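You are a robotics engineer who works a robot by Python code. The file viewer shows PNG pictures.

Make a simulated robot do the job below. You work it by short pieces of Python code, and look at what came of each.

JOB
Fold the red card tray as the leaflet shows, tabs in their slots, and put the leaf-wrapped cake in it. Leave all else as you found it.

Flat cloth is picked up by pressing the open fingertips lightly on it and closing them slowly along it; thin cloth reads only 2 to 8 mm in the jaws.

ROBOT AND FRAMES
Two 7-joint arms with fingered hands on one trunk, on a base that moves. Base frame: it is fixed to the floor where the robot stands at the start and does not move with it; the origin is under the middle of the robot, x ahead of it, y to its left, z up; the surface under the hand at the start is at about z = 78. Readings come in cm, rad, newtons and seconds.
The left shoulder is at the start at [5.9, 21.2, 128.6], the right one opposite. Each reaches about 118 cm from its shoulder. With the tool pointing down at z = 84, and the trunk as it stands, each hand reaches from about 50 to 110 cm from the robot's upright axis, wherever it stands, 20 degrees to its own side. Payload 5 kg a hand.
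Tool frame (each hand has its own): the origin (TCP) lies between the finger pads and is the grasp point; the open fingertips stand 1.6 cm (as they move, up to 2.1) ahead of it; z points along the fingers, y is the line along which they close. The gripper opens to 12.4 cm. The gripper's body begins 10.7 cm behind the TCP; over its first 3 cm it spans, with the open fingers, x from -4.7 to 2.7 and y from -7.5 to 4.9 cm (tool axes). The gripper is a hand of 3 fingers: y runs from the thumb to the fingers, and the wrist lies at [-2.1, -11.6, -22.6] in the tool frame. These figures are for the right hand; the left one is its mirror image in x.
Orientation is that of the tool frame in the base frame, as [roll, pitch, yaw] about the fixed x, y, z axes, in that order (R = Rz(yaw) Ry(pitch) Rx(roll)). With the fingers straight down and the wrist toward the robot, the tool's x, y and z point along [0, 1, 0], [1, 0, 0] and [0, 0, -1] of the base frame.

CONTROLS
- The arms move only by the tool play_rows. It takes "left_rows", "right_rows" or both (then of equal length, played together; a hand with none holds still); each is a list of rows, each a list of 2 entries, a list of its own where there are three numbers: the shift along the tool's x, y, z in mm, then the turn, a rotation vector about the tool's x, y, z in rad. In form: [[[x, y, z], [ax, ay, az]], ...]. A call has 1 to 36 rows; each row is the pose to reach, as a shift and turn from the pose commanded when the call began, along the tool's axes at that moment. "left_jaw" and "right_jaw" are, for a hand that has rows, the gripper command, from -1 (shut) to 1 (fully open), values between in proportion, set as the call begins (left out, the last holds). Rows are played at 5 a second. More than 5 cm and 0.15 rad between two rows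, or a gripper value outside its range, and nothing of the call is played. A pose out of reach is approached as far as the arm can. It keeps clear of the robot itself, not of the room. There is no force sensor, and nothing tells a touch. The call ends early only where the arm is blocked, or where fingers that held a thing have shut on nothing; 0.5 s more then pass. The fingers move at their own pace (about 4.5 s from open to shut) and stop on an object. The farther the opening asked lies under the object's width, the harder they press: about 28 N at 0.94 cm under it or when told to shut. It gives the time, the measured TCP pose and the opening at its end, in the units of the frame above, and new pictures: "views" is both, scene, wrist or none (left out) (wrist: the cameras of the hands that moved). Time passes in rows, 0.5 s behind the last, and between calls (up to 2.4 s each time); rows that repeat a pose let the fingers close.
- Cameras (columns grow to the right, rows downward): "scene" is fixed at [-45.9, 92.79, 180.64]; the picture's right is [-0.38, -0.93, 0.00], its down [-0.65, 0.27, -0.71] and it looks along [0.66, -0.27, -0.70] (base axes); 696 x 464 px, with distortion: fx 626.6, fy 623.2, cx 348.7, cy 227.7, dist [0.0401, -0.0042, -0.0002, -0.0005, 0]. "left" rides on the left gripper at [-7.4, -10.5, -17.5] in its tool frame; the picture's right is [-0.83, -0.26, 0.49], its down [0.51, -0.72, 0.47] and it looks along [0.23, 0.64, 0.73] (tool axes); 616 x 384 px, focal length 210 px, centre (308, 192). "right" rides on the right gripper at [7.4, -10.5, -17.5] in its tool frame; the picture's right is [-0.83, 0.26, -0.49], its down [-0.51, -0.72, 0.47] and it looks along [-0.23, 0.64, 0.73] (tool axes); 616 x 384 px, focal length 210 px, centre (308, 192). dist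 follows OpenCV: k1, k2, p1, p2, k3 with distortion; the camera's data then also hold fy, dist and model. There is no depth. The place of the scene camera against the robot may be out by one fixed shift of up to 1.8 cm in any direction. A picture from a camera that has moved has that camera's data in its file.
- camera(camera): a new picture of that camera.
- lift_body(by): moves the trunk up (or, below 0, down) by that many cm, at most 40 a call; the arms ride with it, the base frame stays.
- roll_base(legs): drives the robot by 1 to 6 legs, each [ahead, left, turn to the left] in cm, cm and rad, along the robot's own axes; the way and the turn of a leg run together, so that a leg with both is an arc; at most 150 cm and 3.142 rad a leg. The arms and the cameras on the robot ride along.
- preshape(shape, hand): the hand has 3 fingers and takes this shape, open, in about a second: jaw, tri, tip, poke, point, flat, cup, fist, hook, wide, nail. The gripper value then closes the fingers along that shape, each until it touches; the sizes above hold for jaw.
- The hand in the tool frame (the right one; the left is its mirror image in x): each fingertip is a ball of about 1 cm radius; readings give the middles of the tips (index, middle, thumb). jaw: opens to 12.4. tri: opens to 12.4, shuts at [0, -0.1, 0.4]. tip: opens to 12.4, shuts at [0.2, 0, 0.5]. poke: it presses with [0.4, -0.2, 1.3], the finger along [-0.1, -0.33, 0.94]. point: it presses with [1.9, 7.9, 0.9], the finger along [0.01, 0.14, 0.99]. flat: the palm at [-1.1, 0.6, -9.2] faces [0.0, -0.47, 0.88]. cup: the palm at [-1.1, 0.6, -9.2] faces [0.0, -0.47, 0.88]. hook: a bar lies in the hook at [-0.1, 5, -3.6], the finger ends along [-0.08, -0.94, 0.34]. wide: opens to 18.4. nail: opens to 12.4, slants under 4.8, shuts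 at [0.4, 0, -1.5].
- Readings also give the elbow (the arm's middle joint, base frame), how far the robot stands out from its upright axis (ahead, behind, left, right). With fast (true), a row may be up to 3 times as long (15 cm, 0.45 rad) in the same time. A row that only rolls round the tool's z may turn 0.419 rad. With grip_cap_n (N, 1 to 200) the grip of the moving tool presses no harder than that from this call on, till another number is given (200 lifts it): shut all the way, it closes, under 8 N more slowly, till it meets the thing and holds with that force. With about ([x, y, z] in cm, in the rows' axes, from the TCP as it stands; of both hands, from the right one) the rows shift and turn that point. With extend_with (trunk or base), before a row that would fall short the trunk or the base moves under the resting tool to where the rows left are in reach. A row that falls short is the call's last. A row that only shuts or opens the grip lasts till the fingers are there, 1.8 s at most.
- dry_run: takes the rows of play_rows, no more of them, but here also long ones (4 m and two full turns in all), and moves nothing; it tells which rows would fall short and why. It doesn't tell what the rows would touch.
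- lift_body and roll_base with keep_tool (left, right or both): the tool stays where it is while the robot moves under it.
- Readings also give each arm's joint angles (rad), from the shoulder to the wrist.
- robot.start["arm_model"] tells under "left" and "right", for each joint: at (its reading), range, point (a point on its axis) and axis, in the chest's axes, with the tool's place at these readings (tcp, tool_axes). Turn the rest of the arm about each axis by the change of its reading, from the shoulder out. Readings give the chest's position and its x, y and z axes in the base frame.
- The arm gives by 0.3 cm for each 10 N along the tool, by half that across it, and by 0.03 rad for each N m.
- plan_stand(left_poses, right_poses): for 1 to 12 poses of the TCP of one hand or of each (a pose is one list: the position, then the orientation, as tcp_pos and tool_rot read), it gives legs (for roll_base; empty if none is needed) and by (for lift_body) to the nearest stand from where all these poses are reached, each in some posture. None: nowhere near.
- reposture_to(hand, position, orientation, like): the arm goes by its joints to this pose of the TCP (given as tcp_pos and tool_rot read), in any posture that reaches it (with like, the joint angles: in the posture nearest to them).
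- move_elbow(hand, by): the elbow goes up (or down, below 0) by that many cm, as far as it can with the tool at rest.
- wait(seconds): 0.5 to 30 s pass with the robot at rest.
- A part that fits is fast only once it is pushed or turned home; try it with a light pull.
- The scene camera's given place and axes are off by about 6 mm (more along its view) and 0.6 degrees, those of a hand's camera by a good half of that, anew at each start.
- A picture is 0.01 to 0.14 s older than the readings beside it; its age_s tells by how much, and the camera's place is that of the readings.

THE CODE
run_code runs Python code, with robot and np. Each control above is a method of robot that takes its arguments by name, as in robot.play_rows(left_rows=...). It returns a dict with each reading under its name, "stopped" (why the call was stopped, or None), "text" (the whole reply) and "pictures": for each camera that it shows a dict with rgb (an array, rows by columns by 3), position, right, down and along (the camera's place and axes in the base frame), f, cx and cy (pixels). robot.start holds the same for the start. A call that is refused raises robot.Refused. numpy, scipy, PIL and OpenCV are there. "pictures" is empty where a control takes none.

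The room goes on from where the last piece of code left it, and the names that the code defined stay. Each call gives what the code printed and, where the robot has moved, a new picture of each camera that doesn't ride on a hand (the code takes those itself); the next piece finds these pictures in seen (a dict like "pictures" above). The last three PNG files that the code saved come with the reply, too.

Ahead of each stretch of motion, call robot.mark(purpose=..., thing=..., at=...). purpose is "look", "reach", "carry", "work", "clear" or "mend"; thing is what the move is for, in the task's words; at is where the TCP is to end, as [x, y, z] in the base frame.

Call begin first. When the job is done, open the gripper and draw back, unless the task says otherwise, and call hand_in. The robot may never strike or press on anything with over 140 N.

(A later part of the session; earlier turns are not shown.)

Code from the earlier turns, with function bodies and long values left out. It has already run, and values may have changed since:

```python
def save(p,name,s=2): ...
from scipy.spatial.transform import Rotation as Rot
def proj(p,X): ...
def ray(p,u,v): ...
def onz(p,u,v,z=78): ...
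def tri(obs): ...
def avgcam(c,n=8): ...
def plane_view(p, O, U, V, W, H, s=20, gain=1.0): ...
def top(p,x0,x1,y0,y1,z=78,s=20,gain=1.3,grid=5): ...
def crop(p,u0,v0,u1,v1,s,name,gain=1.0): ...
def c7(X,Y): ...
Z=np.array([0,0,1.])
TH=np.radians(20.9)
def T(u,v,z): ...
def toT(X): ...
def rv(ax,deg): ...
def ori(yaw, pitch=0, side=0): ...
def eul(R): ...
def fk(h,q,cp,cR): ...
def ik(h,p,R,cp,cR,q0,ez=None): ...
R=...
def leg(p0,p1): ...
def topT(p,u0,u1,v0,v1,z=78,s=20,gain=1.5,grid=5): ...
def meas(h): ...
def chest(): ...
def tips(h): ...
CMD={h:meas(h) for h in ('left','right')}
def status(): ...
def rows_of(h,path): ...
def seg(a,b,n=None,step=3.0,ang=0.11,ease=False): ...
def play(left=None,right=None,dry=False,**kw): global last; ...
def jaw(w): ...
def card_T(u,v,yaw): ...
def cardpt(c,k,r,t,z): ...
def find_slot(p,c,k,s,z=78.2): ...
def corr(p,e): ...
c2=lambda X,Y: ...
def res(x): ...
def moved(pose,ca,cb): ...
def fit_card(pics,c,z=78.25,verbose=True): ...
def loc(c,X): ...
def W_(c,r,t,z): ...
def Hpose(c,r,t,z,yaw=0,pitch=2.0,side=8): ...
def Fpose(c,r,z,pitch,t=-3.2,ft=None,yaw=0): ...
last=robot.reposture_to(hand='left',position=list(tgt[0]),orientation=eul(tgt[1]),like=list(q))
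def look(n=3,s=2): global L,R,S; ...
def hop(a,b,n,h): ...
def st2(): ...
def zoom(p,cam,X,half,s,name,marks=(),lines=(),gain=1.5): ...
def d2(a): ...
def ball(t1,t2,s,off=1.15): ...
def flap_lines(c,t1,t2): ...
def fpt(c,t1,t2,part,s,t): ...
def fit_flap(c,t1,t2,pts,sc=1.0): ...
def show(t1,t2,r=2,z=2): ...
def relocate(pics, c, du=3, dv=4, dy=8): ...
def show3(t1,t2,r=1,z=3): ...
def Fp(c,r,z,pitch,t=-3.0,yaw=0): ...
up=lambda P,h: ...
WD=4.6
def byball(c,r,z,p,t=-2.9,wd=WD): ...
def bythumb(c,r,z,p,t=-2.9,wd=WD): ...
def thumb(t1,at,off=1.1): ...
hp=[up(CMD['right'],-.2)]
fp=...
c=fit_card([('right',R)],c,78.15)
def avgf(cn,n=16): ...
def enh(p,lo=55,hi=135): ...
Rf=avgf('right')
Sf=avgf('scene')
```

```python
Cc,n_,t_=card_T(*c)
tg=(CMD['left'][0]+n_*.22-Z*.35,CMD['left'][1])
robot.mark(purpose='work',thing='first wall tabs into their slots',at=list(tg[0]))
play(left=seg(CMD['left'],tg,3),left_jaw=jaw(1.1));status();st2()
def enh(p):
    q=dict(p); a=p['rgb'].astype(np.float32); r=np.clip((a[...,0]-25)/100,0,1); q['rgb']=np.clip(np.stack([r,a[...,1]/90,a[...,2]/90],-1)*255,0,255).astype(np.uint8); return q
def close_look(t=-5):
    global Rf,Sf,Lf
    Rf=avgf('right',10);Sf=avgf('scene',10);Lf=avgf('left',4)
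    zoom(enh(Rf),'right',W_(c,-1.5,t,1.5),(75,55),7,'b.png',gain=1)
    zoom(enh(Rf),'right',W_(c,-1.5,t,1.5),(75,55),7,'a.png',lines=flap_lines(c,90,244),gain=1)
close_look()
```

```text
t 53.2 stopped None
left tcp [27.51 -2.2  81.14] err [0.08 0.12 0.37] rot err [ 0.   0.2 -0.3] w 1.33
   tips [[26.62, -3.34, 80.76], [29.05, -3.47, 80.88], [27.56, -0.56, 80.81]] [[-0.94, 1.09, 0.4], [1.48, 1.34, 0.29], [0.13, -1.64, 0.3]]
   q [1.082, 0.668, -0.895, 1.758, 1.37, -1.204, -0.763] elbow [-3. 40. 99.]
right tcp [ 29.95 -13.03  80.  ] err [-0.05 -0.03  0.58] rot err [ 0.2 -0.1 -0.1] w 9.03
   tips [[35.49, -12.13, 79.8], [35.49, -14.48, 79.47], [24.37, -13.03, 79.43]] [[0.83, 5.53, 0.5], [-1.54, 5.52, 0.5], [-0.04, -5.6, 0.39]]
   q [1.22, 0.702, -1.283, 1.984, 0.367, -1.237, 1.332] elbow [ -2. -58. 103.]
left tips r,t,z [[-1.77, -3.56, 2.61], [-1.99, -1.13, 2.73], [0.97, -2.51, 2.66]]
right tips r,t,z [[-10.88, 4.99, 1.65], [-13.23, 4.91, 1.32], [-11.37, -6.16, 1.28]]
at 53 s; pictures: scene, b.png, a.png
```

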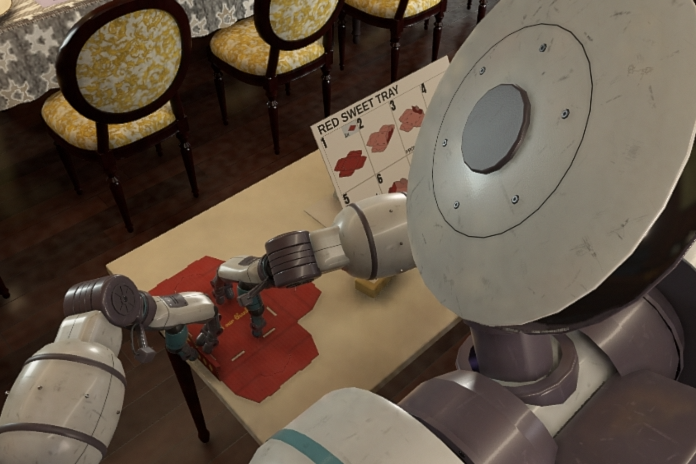

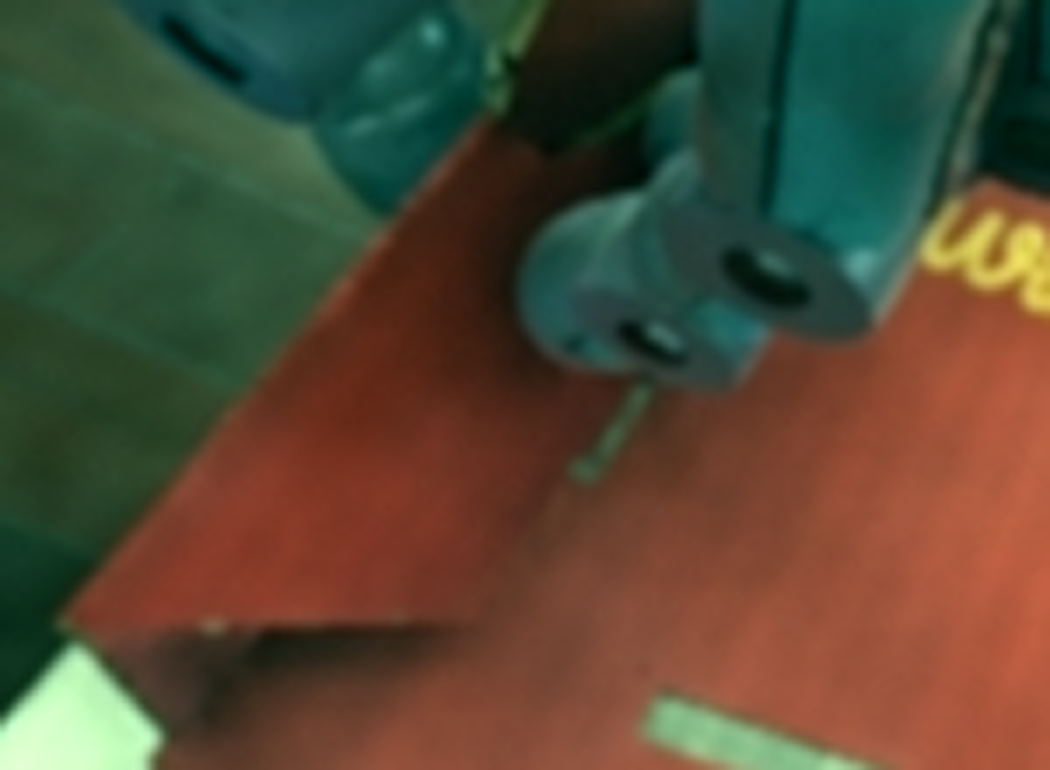

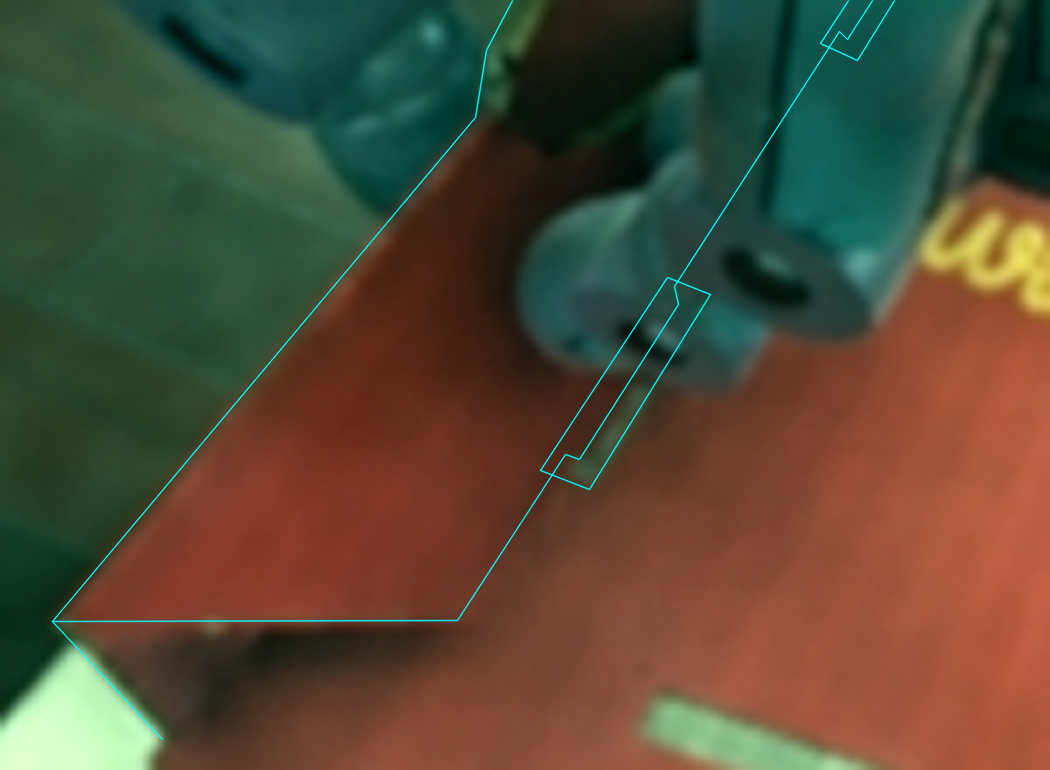

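```python
robot.mark(purpose='work',thing='first wall, check that the tabs hold',at=list(CMD['left'][0]))
play(left=seg(CMD['left'],up(CMD['left'],.5),3),left_jaw=jaw(2.8));status();st2();close_look()
```

```text
t 54.4 stopped None
left tcp [27.33 -2.44 81.28] err [-0.1  -0.12  0.01] rot err [-0.   0.2 -0.1] w 2.64
   tips [[26.67, -4.58, 80.85], [28.95, -4.48, 80.9], [27.24, 0.06, 80.91]] [[-0.75, 2.1, 0.46], [1.53, 2.1, 0.42], [0.02, -2.51, 0.33]]
   q [1.086, 0.667, -0.895, 1.761, 1.372, -1.208, -0.759] elbow [-3. 40. 99.]
right tcp [ 29.97 -13.04  80.  ] err [-0.03 -0.04  0.58] rot err [ 0.2 -0.1 -0.1] w 9.03
   tips [[35.51, -12.14, 79.8], [35.51, -14.49, 79.47], [24.37, -13.05, 79.54]] [[0.83, 5.53, 0.5], [-1.54, 5.52, 0.5], [-0.04, -5.61, 0.28]]
   q [1.22, 0.702, -1.283, 1.986, 0.365, -1.239, 1.333] elbow [ -2. -58. 103.]
left tips r,t,z [[-3.01, -3.55, 2.7], [-3.0, -1.27, 2.75], [1.61, -2.81, 2.76]]
right tips r,t,z [[-10.89, 5.0, 1.65], [-13.24, 4.92, 1.32], [-11.4, -6.16, 1.39]]
at 54 s; pictures: scene, b.png, a.png
```

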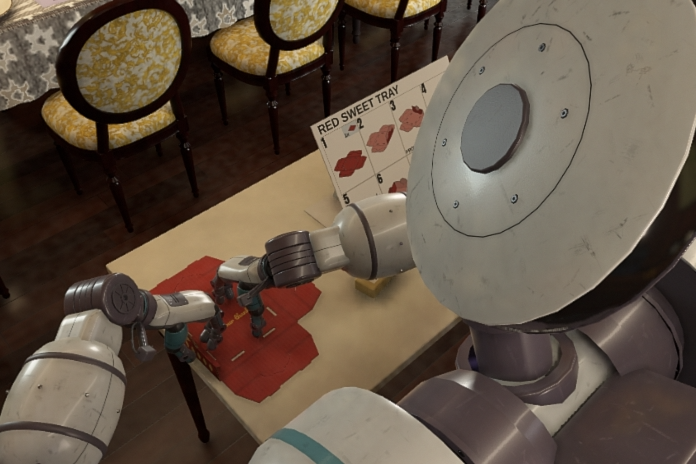

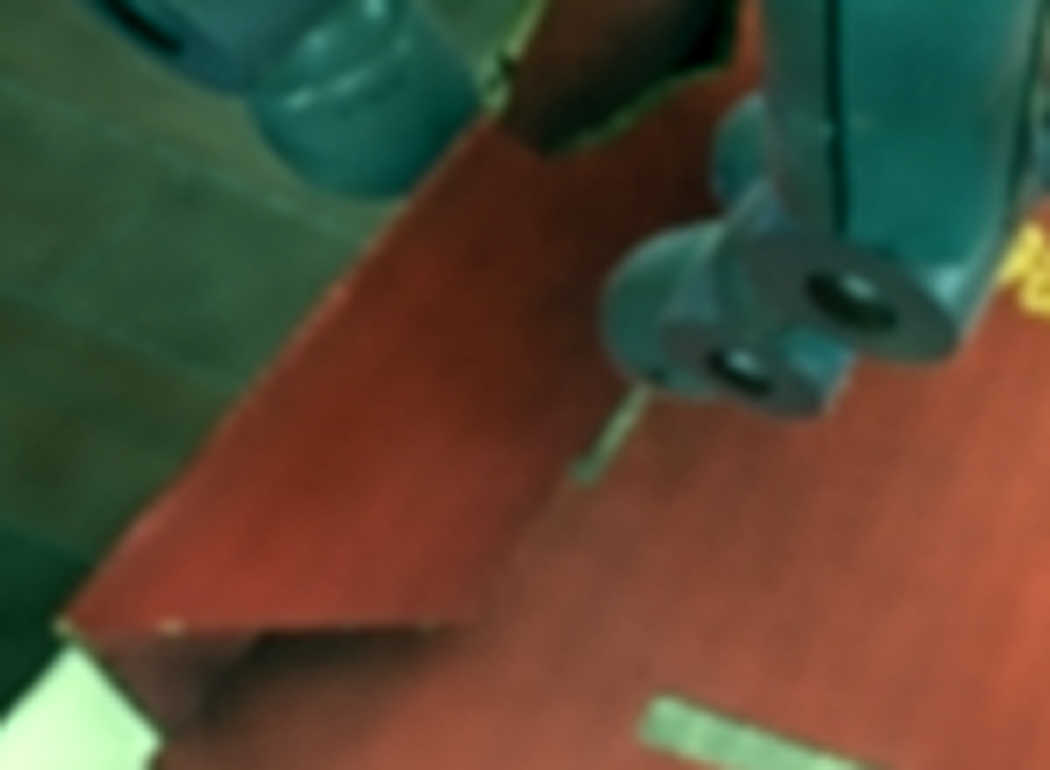

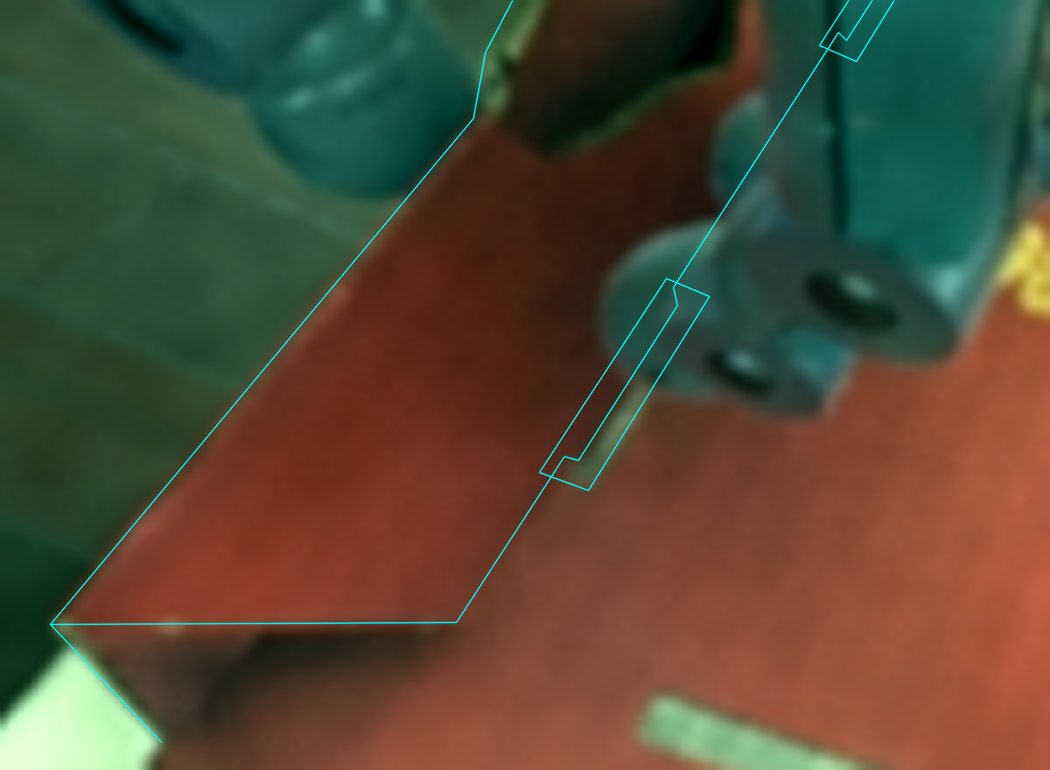

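```python
c=np.array([30.6,-10.95,2.3])
def turn_paths(c,cg,n=17):
    ss=np.arange(1,n+1)/n; ss=.55*ss+.45*(3*ss**2-2*ss**3)
    F0=CMD['left'];H0=CMD['right']
    fp=[F0]*3+[moved(F0,c,c+(cg-c)*s) for s in ss]
    Hh=Hpose(c,-11,0.3,3.3,0)
    hp=[H0,up(H0,.8),Hh]+[moved(Hh,c,c+(cg-c)*s*np.array([1,1,.85])) for s in ss]
    return fp,hp
cg=np.array([30,-11.0,90.])
fp,hp=turn_paths(c,cg)
r=play(left=fp,right=hp,dry=True);print(r['text'])
assert 'every row' in r['text']
robot.mark(purpose='carry',thing='red card tray, quarter turn',at=list(fp[-1][0]))
play(left=fp,right=hp,left_jaw=jaw(0.95));status();look()
c=relocate([('right',R),('left',L)],cg-[0,0,90],3,3,10);fit_card([('scene',S)],c,78.15)
```

```text
every row is in reach
left fingertips at the last pose, as now bent (base frame): [[28.5, 79.1, 80.8], [27.7, 81.2, 80.9], [24.0, 78.2, 80.9]]
right fingertips at the last pose, as now bent (base frame): [[33.3, 90.7, 81.2], [35.5, 91.0, 80.9], [35.6, 79.8, 80.9]]
t 60.4 stopped None
left tcp [ 21.25 -13.78  81.22] err [ 0.    0.05 -0.05] rot err [ 0.2 -0.   0.1] w 1.13
   tips [[22.55, -14.5, 80.88], [22.68, -12.16, 80.81], [19.65, -13.8, 80.89]] [[-0.72, 1.29, 0.36], [1.62, 1.42, 0.43], [-0.02, -1.61, 0.31]]
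   q [0.768, 0.288, -0.881, 2.086, -0.049, -1.686, 0.913] elbow [-11.  23.  86.]
right tcp [ 31.56 -11.21  81.47] err [ 0.03 -0.16  0.02] rot err [-0.3  0.2  0.1] w 9.13
   tips [[31.97, -5.61, 81.32], [34.31, -6.22, 81.0], [30.26, -16.64, 80.83]] [[0.83, 5.53, 0.5], [-1.61, 5.46, 0.46], [-0.05, -5.61, 0.41]]
   q [1.499, 0.675, -1.442, 1.6, 1.689, -0.867, -0.585] elbow [  5. -57. 111.]
card [ 30.42 -11.26  -3.96] [('r', 3, 1), ('r', 3, -1), ('l', 3, 1), ('l', 3, -1)] res 0.32
card [ 30.27 -11.17  -3.87] [('s', 0, -1), ('s', 1, 1), ('s', 1, -1)] res 0.06
at 60 s; pictures: scene, a.png, b.png
```

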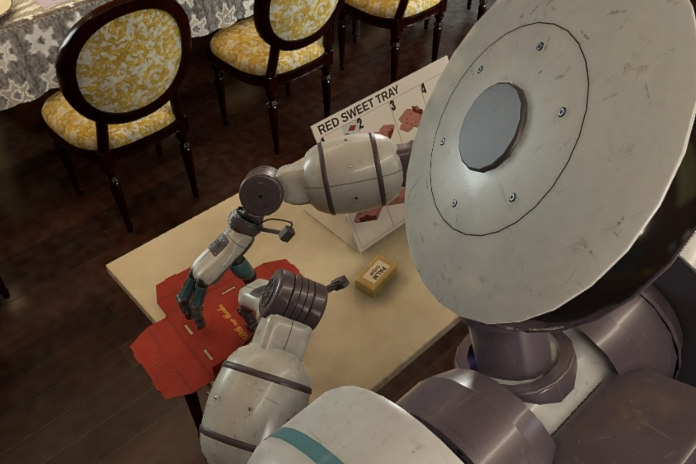

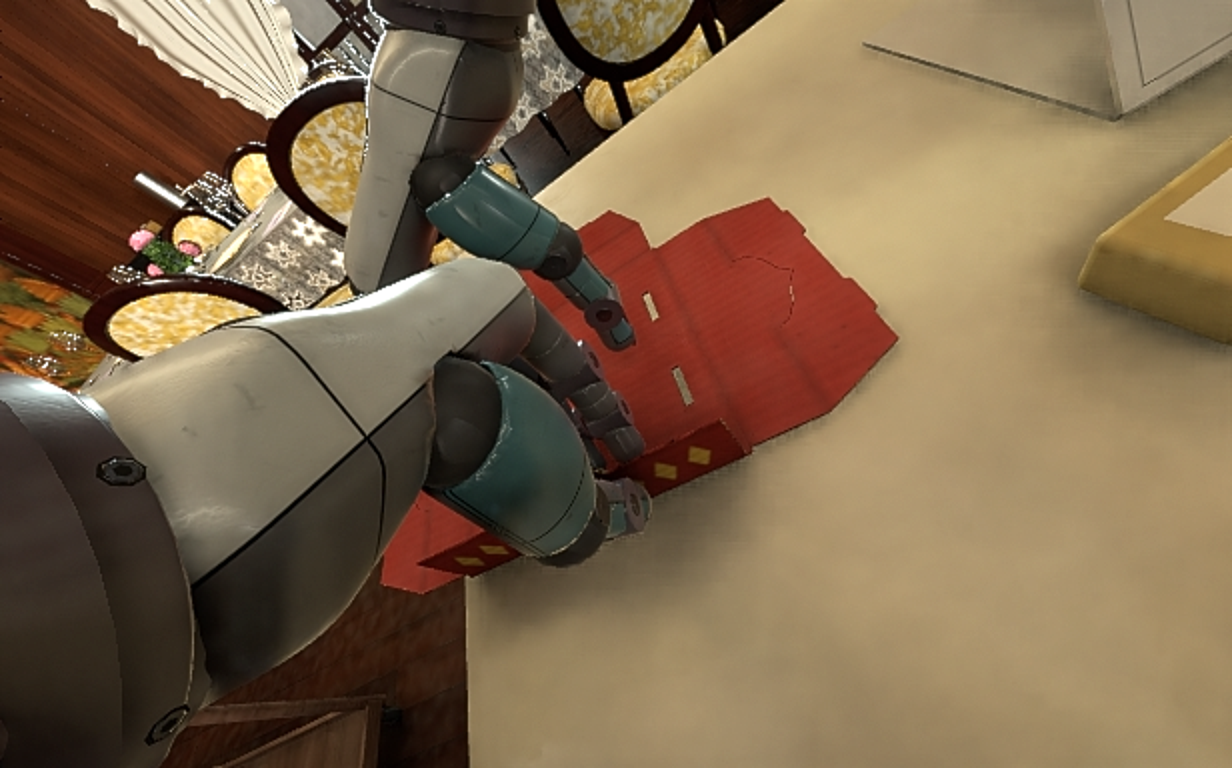

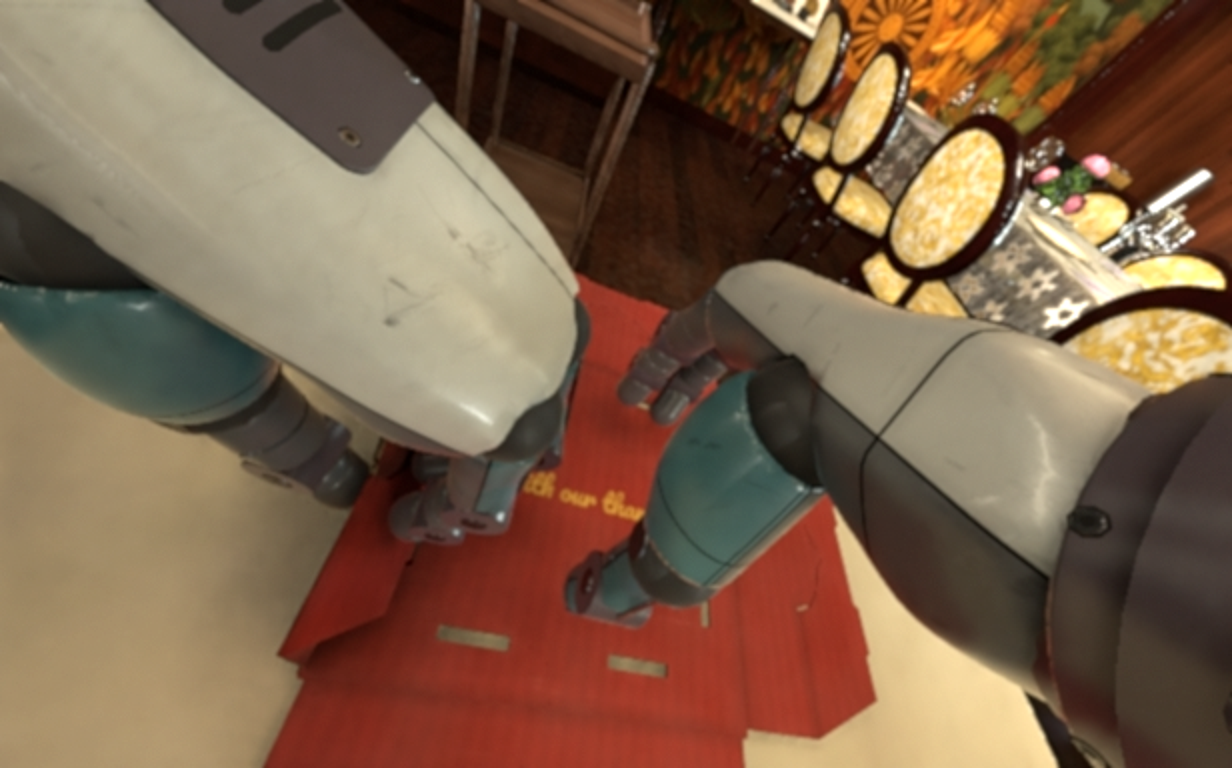

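```python
from scipy.interpolate import PchipInterpolator as PC
c=np.array([30.35,-11.2,-3.9])
HT=np.array([0,-5.6,.4])
def Hthumb(c,yaw,z=.8,pitch=2.0,r=-8.7,t=-5.2):
    R_=ori(c[2]+yaw,pitch,8); return (W_(c,r,t,z)-R_@HT,R_)
def chk(h,path):
    P=[CMD[h]]+list(path)
    return round(max(np.linalg.norm(b[0]-a[0]) for a,b in zip(P,P[1:])),2),round(max(Rot.from_matrix(a[1].T@b[1]).magnitude() for a,b in zip(P,P[1:])),3)
def yaw_of(c,R_): y=R_[:,1]; return np.degrees(np.arctan2(y[1],y[0])-TH)-c[2]
WD=4.7
def approach_paths(c):
    s0=loc(c,CMD['left'][0]); y0=yaw_of(c,CMD['left'][1])+90
    e1=loc(c,byball(c,10.6,-1.5,76,wd=WD)[0]); e2=loc(c,byball(c,8.5,-1.3,78,wd=WD)[0])
    K=[(0,*s0,y0,1),(1,*(s0+[0,0,.3]),y0,1),(3,s0[0]+1.5,s0[1],6.3,y0,3),(5,s0[0]+7,s0[1],7.8,y0-10,9),(7,1.5,-9,7.8,y0-23,18),(10,8.5,-7,6,y0-41,34),(13,12,-5,2.5,y0-59,51),(16,12.8,-3.6,-1.8,y0-77,67),(18,*e1,y0-88,75),(20,*e2,0,78)]
    K=np.array(K);f=PC(K[:,0],K[:,1:])
    fp=[Fp(c,a[0],a[2],a[4],t=a[1],yaw=a[3]) for a in f(np.arange(1,21))]
    fp+=[byball(c,*ball(0,t2,s,1.1),78,wd=WD) for t2,s in [(9,4.3),(20,4.3),(32,4.25),(44,4.2),(56,4.1),(68,3.9)]]
    Hh=Hthumb(c,64,2.6)
    hp=[CMD['right']]*7+seg(CMD['right'],Hh,8,ease=True)+[Hthumb(c,64,z) for z in (1.9,1.3,1.0,.8)]
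    return fp,hp
fp,hp=approach_paths(c);print(chk('left',fp),chk('right',hp))
r=play(left=fp,right=hp,dry=True);print(r['text'])
for i in range(0,16): print(i,loc(c,fp[i][0]+fp[i][1]@[0,5.5,-5]).round(1),loc(c,hp[i][0]+hp[i][1]@[.8,5.5,.5]).round(1))
```

```text
(np.float64(3.68), 0.145) (np.float64(1.05), 0.045)
every row is in reach
left fingertips at the last pose, as now bent (base frame): [[25.5, 99.4, 80.4], [27.8, 100.0, 80.5], [26.1, 100.3, 77.6]]
right fingertips at the last pose, as now bent (base frame): [[29.6, 95.1, 79.3], [31.9, 94.6, 79.0], [28.6, 84.0, 78.9]]
0 [-12.4  -3.5   8.5] [-3.7  1.2  3.1]
1 [-11.9  -3.6   9.9] [-3.7  1.2  3.1]
2 [-10.9  -3.7  11.6] [-3.7  1.2  3.1]
3 [-8.9 -3.9 12.8] [-3.7  1.2  3.1]
4 [-6.2 -4.3 13.6] [-3.7  1.2  3.1]
5 [-3.  -4.8 13.9] [-3.7  1.2  3.1]
6 [ 0.3 -5.5 14.3] [-3.7  1.2  3.1]
7 [ 2.9 -5.8 14.3] [-3.2  1.   3.1]
8 [ 5.4 -5.7 13.8] [-2.6  0.7  3.1]
9 [ 7.4 -5.6 13.2] [-1.8  0.4  3.1]
10 [ 9.3 -5.5 12.4] [-1.   0.1  3.1]
11 [11.  -5.4 11.2] [-0.2 -0.3  3. ]
12 [12.3 -5.2  9.9] [ 0.6 -0.6  3. ]
13 [13.4 -5.   8.4] [ 1.2 -0.9  3. ]
14 [14.4 -4.7  6.7] [ 1.6 -1.1  3. ]
15 [15.1 -4.3  5.2] [ 1.6 -1.1  2.3]
at 60 s; pictures: scene
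```

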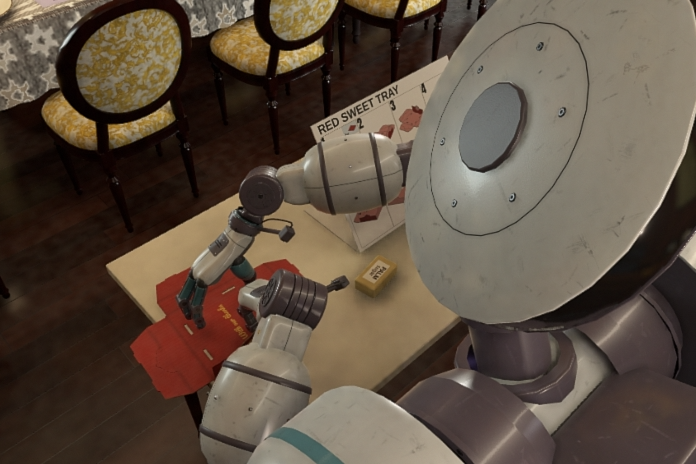

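```python
robot.mark(purpose='reach',thing='red card tray, second wall',at=list(fp[19][0]))
play(left=fp[:20],right=hp,left_jaw=jaw(2.6))
c=fit_card([('right',avgcam('right',2)),('scene',avgcam('scene',2))],c,78.15);st2()
def crease_path(c): return [byball(c,*ball(0,t2,s,1.1),78,wd=WD) for t2,s in [(9,4.3),(20,4.3),(32,4.25),(44,4.2),(56,4.1),(68,3.9)]]
assert not last['stopped'] and abs(loc(c,tips('left')[0])[0]-8.5)<.5
fp=crease_path(c)
robot.mark(purpose='work',thing='red card tray, second wall',at=list(fp[-1][0]))
play(left=fp);status();look()
c=fit_card([('right',R),('scene',S)],c,78.15);st2();show3(0,68,2,2)
```

```text
card [ 30.35 -11.3   -3.91] [('r', 0, -1), ('r', 1, 1), ('s', 1, 1), ('s', 3, 1), ('s', 3, -1)] res 0.24
left tips r,t,z [[8.93, -3.61, -1.28], [9.07, -1.2, -1.39], [10.07, -2.74, -5.61]]
right tips r,t,z [[1.66, -1.12, 1.71], [0.46, 0.98, 1.51], [-8.81, -5.34, 1.34]]
t 66.6 stopped None
left tcp [28.43  6.03 79.13] err [-0.19  0.04 -0.13] rot err [-0.3 -0.1 -0. ] w 2.65
   tips [[27.54, 5.07, 81.18], [29.9, 4.97, 81.34], [28.44, 6.25, 76.66]] [[-0.83, 2.21, 0.59], [1.54, 2.36, 0.49], [-0.01, -2.46, 0.29]]
   q [1.105, 0.63, -1.267, 0.908, 0.072, 1.634, 0.937] elbow [-3. 38. 98.]
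right tcp [28.21 -5.45 80.11] err [ 0.16 -0.22  0.57] rot err [-0.1 -0.4  0.4] w 8.96
   tips [[30.24, -0.22, 79.93], [32.21, -1.45, 79.59], [25.41, -10.2, 79.52]] [[0.83, 5.53, 0.5], [-1.52, 5.45, 0.52], [-0.02, -5.53, 0.39]]
   q [1.48, 0.661, -1.517, 1.77, 1.225, -0.717, 0.082] elbow [  5. -56. 110.]
card [ 30.37 -11.33  -3.78] [('r', 0, -1), ('r', 1, 1), ('s', 1, 1), ('s', 3, 1), ('s', 3, -1)] res 0.14
left tips r,t,z [[6.68, -3.91, 3.03], [6.74, -1.54, 3.19], [7.91, -3.09, -1.49]]
right tips r,t,z [[1.58, -0.87, 1.78], [0.48, 1.18, 1.44], [-8.7, -5.03, 1.37]]
at 67 s; pictures: scene, b.png, a.png, c.png
```

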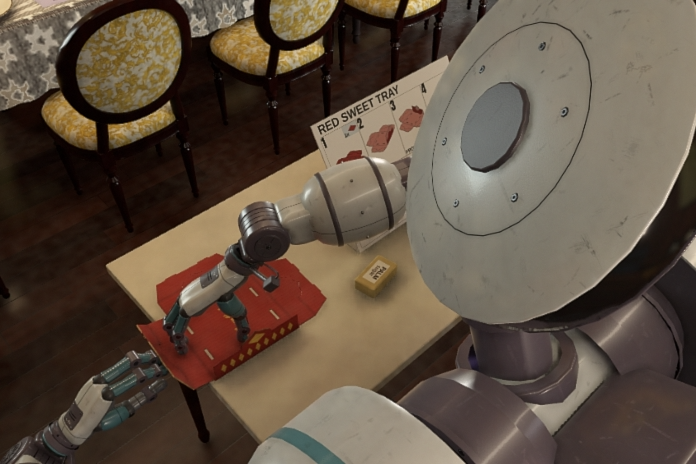

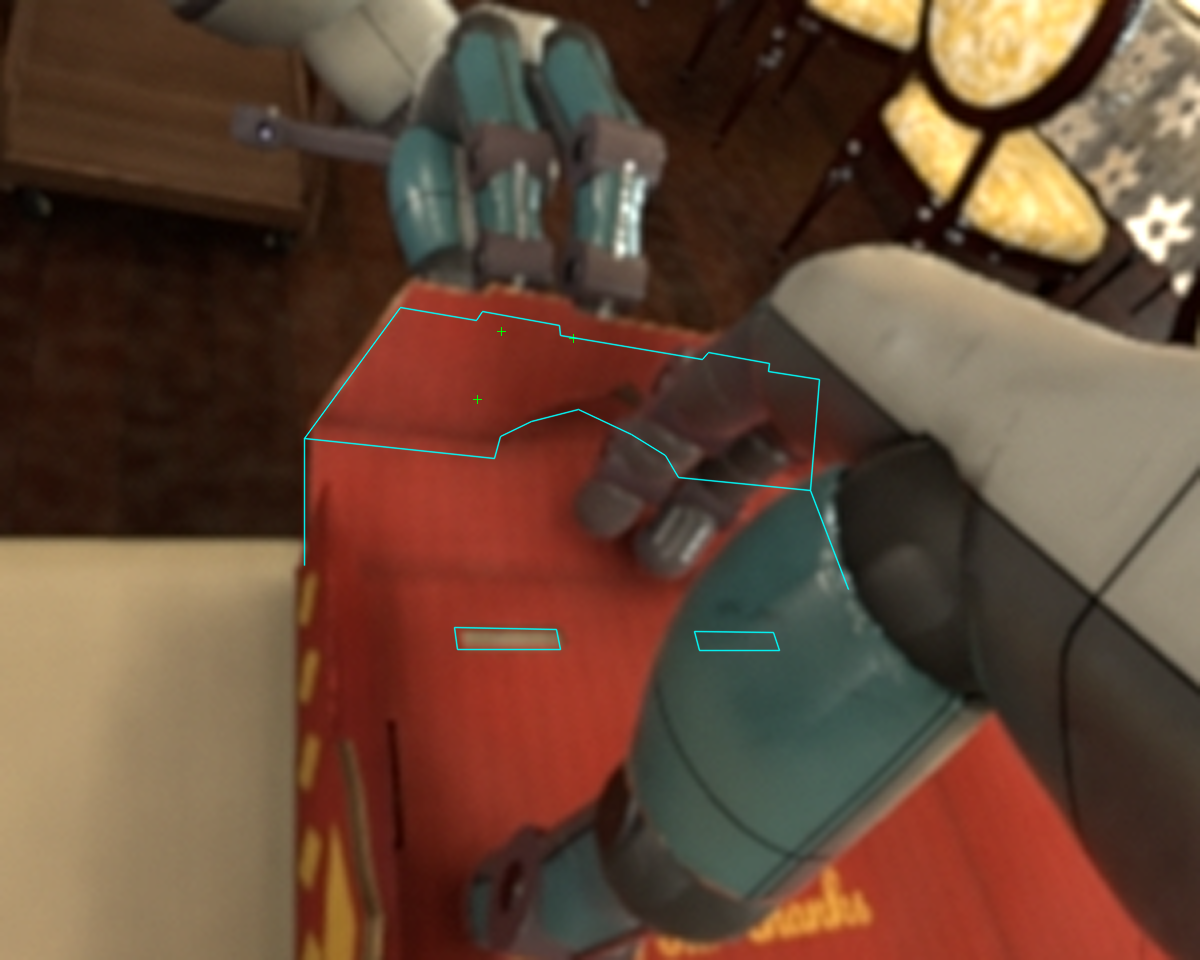

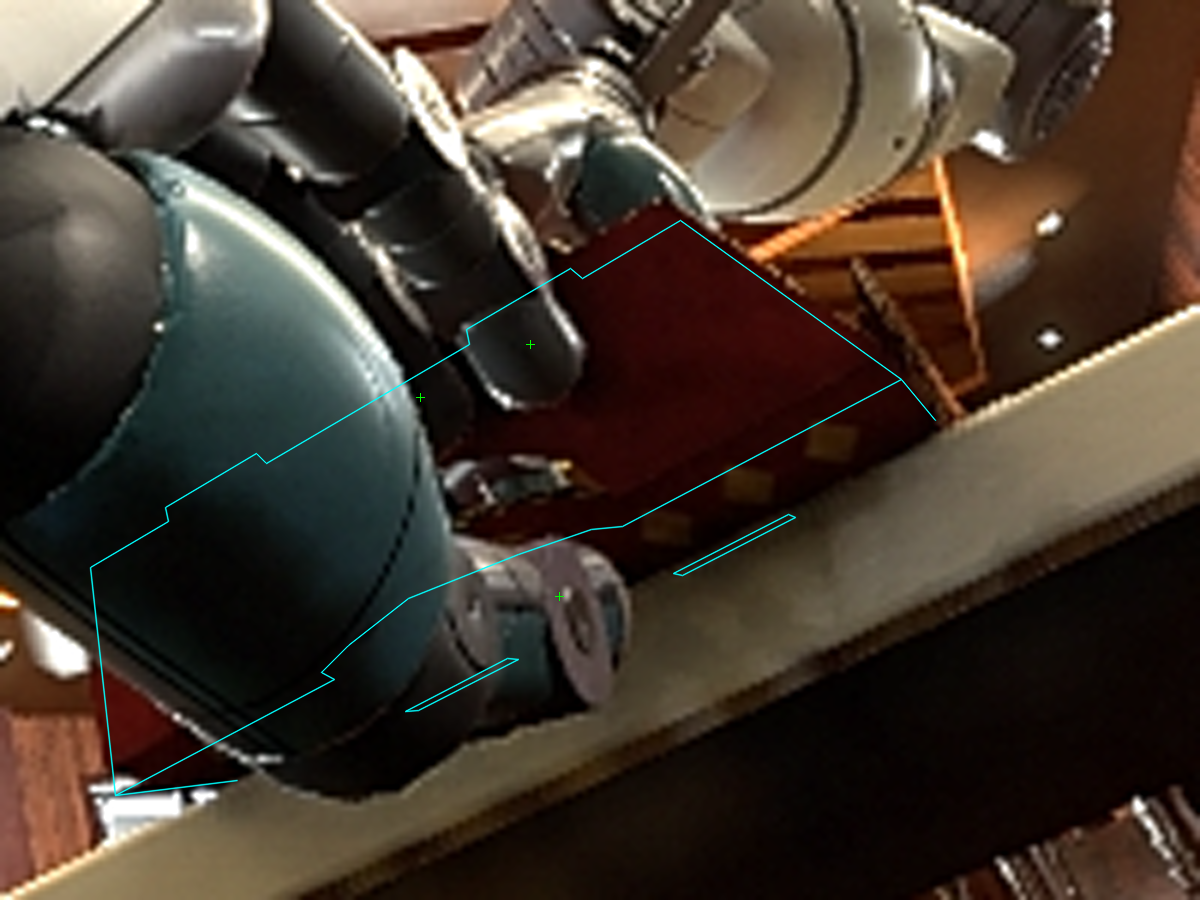

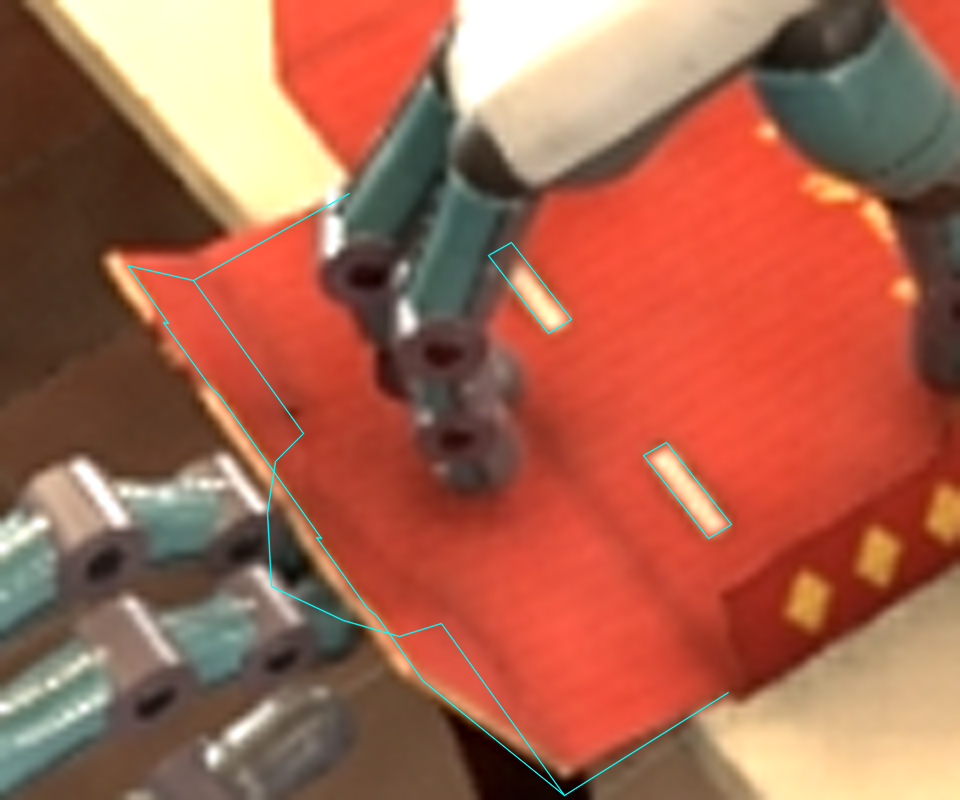

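```python
def raise_paths(c):
    fp=[byball(c,r,z,78,wd=WD) for r,z in [(6.1,3.4),(5.6,3.5),(5.2,3.55),(4.75,3.6),(4.2,3.6),(3.6,3.65)]]
    fp+=[bythumb(c,*thumb(t1,at),p,wd=WD) for t1,at,p in [(8,4,76),(15,4,72),(23,4,67),(32,4,61),(42,3.9,54)]]
    H0=CMD['right']; pv=H0[0]+H0[1]@HT; y0=yaw_of([0,0,0],H0[1]); hp=[]
    for dy,pi_ in [(0,2),(3,2.6),(10,3.5),(18,4),(26,4),(34,4),(42,4),(50,4),(58,3.8),(64,3.2),(67,2)]:
        R_=ori(y0-dy,pi_,8);hp.append((pv-R_@HT,R_))
    return fp,hp
def close_path(c): return [bythumb(c,*thumb(t1,at),p,wd=wd) for t1,at,p,wd in [(50,3.8,48,4.6),(59,3.6,41,4.2),(68,3.45,34,4.0),(76,3.3,27,4.0),(82,3.15,19.5,4.0),(86,3.0,12,4.0),(88,2.85,6,4.0),(89,2.6,1,4.0)]]
fp,hp=raise_paths(c);print(chk('left',fp),chk('right',hp))
r=play(left=fp+close_path(c),right=hp,dry=True);print(r['text']);assert 'every row' in r['text']
robot.mark(purpose='work',thing='red card tray, second wall',at=list(fp[-1][0]))
play(left=fp,right=hp);status();look()
c=fit_card([('right',R),('scene',S)],c,78.15);st2();show3(42,152)
```

```text
(np.float64(0.79), 0.122) (np.float64(0.78), 0.14)
every row is in reach
left fingertips at the last pose, as now bent (base frame): [[28.4, 89.6, 80.7], [30.9, 90.1, 80.7], [27.9, 94.3, 80.8]]
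right fingertips at the last pose, as now bent (base frame): [[39.2, 87.5, 79.3], [39.7, 85.2, 79.0], [28.7, 84.0, 78.9]]
t 69.3 stopped None
left tcp [28.2   0.95 82.08] err [-0.07  0.14 -0.05] rot err [-0.1 -0.1  0. ] w 2.73
   tips [[27.16, -0.93, 83.75], [29.64, -0.9, 83.61], [28.33, 2.15, 79.7]] [[-0.91, 2.49, 0.6], [1.57, 2.27, 0.52], [0.06, -2.63, 0.42]]
   q [1.269, 0.813, -1.41, 1.342, -0.141, 1.115, 1.059] elbow [ -2.  45. 106.]
right tcp [ 30.85 -10.85  79.97] err [ 0.1  -0.07  0.43] rot err [ 0.3  0.3 -0.2] w 9.16
   tips [[36.45, -10.61, 79.76], [36.16, -12.86, 79.42], [25.38, -9.98, 79.46]] [[0.83, 5.53, 0.5], [-1.47, 5.49, 0.51], [0.17, -5.55, 0.37]]
   q [1.185, 0.618, -1.236, 1.957, 0.307, -1.356, 1.405] elbow [ -1. -55. 100.]
card [ 30.14 -12.35  -3.79] [('r', 1, 1), ('r', 1, -1), ('r', 3, -1), ('s', 0, 1), ('s', 1, 1), ('s', 1, -1), ('s', 3, -1)] res 0.22
left tips r,t,z [[1.7, -3.73, 5.6], [1.89, -1.25, 5.46], [4.85, -2.76, 1.55]]
right tips r,t,z [[-7.35, 6.19, 1.61], [-9.62, 6.04, 1.27], [-7.46, -4.91, 1.31]]
at 69 s; pictures: scene, b.png, a.png, c.png
```

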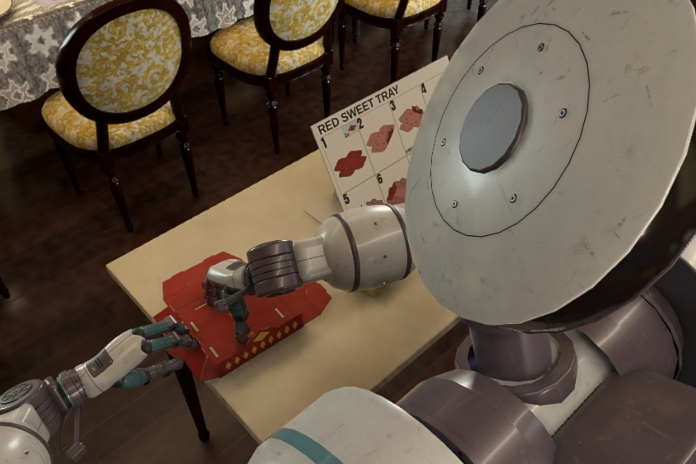

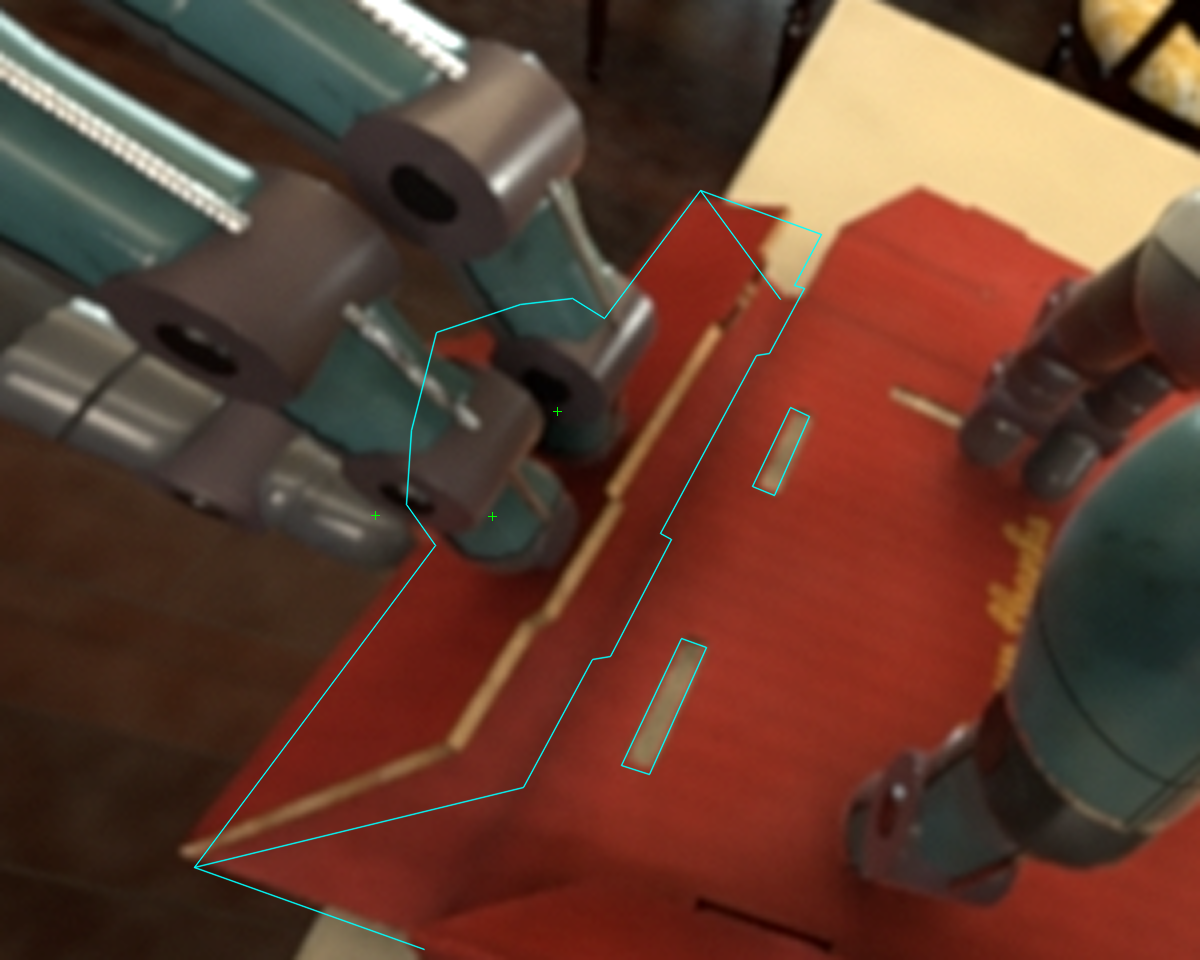

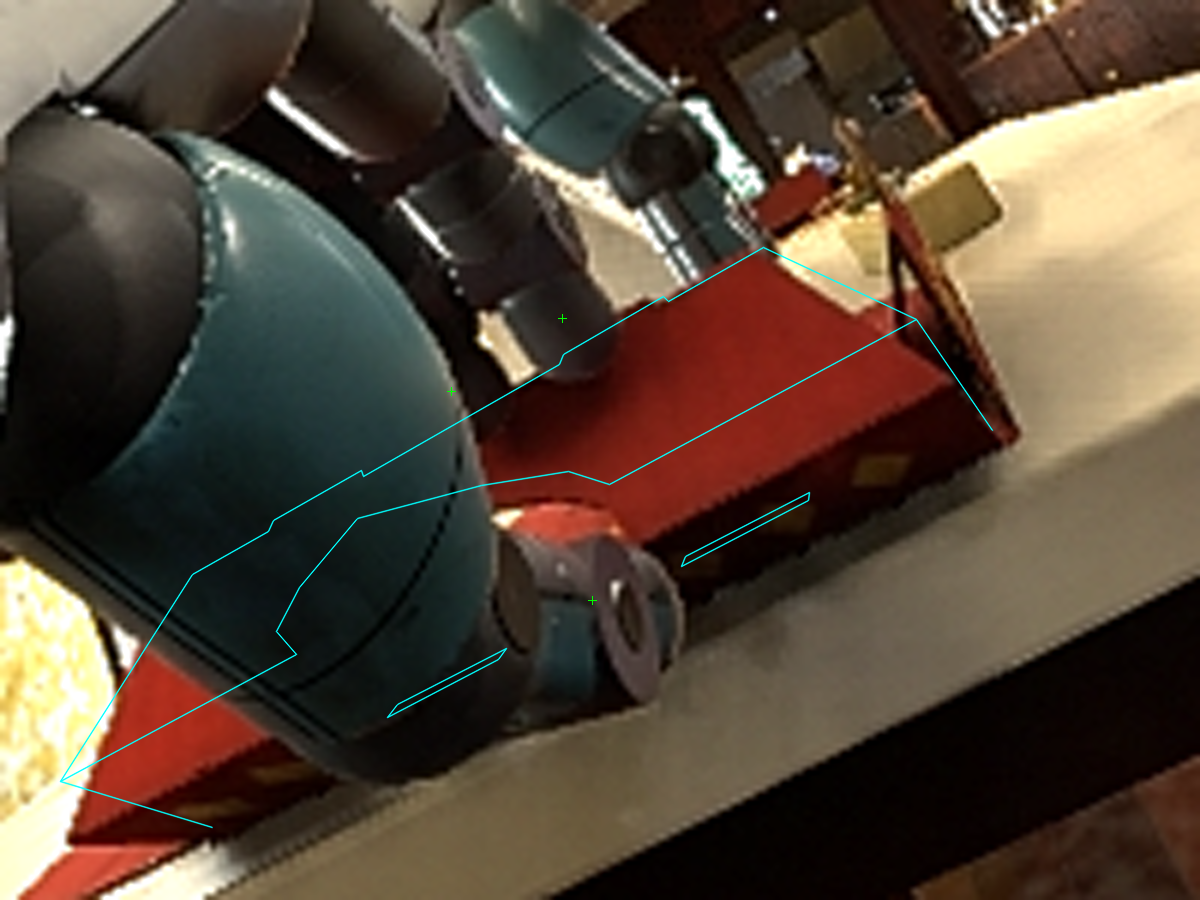

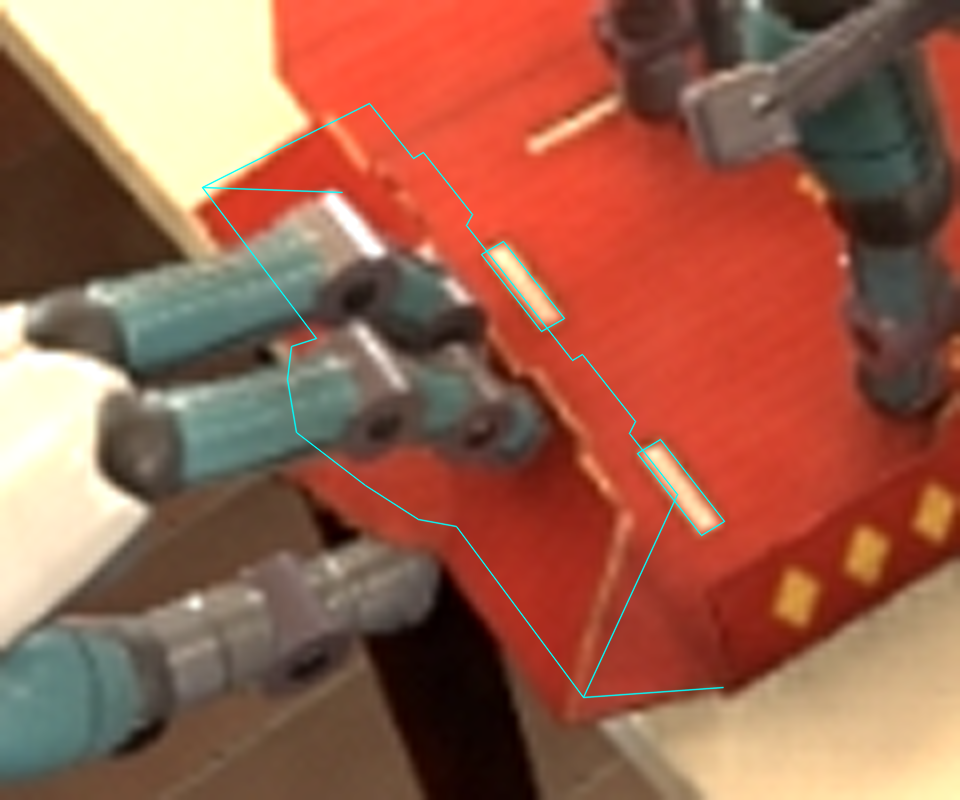

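```python
fp=[bythumb(c,*thumb(t1,at),p,wd=wd) for t1,at,p,wd in [(37,4.5,54,4.7),(43,4.1,52,4.4)]]+[bythumb(c,*thumb(t1,at),p,wd=wd) for t1,at,p,wd in [(50,3.8,48,4.1),(59,3.6,41,4.0)]]+close_path(c)[2:]
H0=CMD['right']; pv=H0[0]+H0[1]@HT; y0=yaw_of([0,0,0],H0[1]); hp=[]
for sd_,pi_ in [(8,2),(10,2.2),(12,2.4),(14,2.7)]:
    R_=ori(y0,pi_,sd_);hp.append((pv-Z*.12-R_@HT,R_))
r=play(left=fp,right=hp,dry=True);print(r['text']);assert 'every row' in r['text']
robot.mark(purpose='work',thing='red card tray, second wall',at=list(fp[-1][0]))
play(left=fp,right=hp,left_jaw=jaw(1.6));status();look()
c=fit_card([('right',R),('scene',S),('left',L)],c,78.15);st2();show3(90,236,-1,2)
```

```text
every row is in reach
left fingertips at the last pose, as now bent (base frame): [[28.8, 88.3, 80.6], [30.9, 89.2, 80.7], [28.0, 93.4, 80.7]]
right fingertips at the last pose, as now bent (base frame): [[39.2, 87.5, 79.4], [39.8, 85.3, 78.9], [28.7, 84.2, 78.9]]
t 71.9 stopped None
left tcp [27.95 -3.8  81.8 ] err [ 0.14 -0.18  0.68] rot err [-0.4  0.6 -0.4] w 1.23
   tips [[27.06, -5.19, 81.36], [29.38, -4.72, 81.86], [28.07, -2.02, 81.38]] [[-0.81, 1.43, 0.47], [1.48, 0.83, -0.02], [0.01, -1.8, 0.38]]
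   q [2.004, 0.653, -2.169, 1.714, -0.915, 0.511, 2.039] elbow [ 10.  39. 128.]
right tcp [ 30.73 -10.83  80.07] err [-0.01 -0.02  0.59] rot err [ 0.1 -0.   0.2] w 9.16
   tips [[36.34, -10.6, 80.04], [36.05, -12.81, 79.47], [25.22, -10.09, 79.4]] [[0.83, 5.53, 0.5], [-1.47, 5.49, 0.51], [-0.04, -5.58, 0.42]]
   q [1.14, 0.654, -1.204, 1.972, 0.293, -1.251, 1.449] elbow [ -3. -57. 100.]
card [ 30.38 -12.76  -7.4 ] [('r', 3, -1), ('s', 3, -1), ('l', 2, 1)] res 0.08
left tips r,t,z [[-2.43, -4.26, 3.21], [-1.66, -2.03, 3.71], [0.85, -3.67, 3.23]]
right tips r,t,z [[-6.6, 5.63, 1.89], [-8.82, 5.62, 1.32], [-7.52, -5.46, 1.25]]
at 72 s; pictures: scene, b.png, a.png, c.png
```

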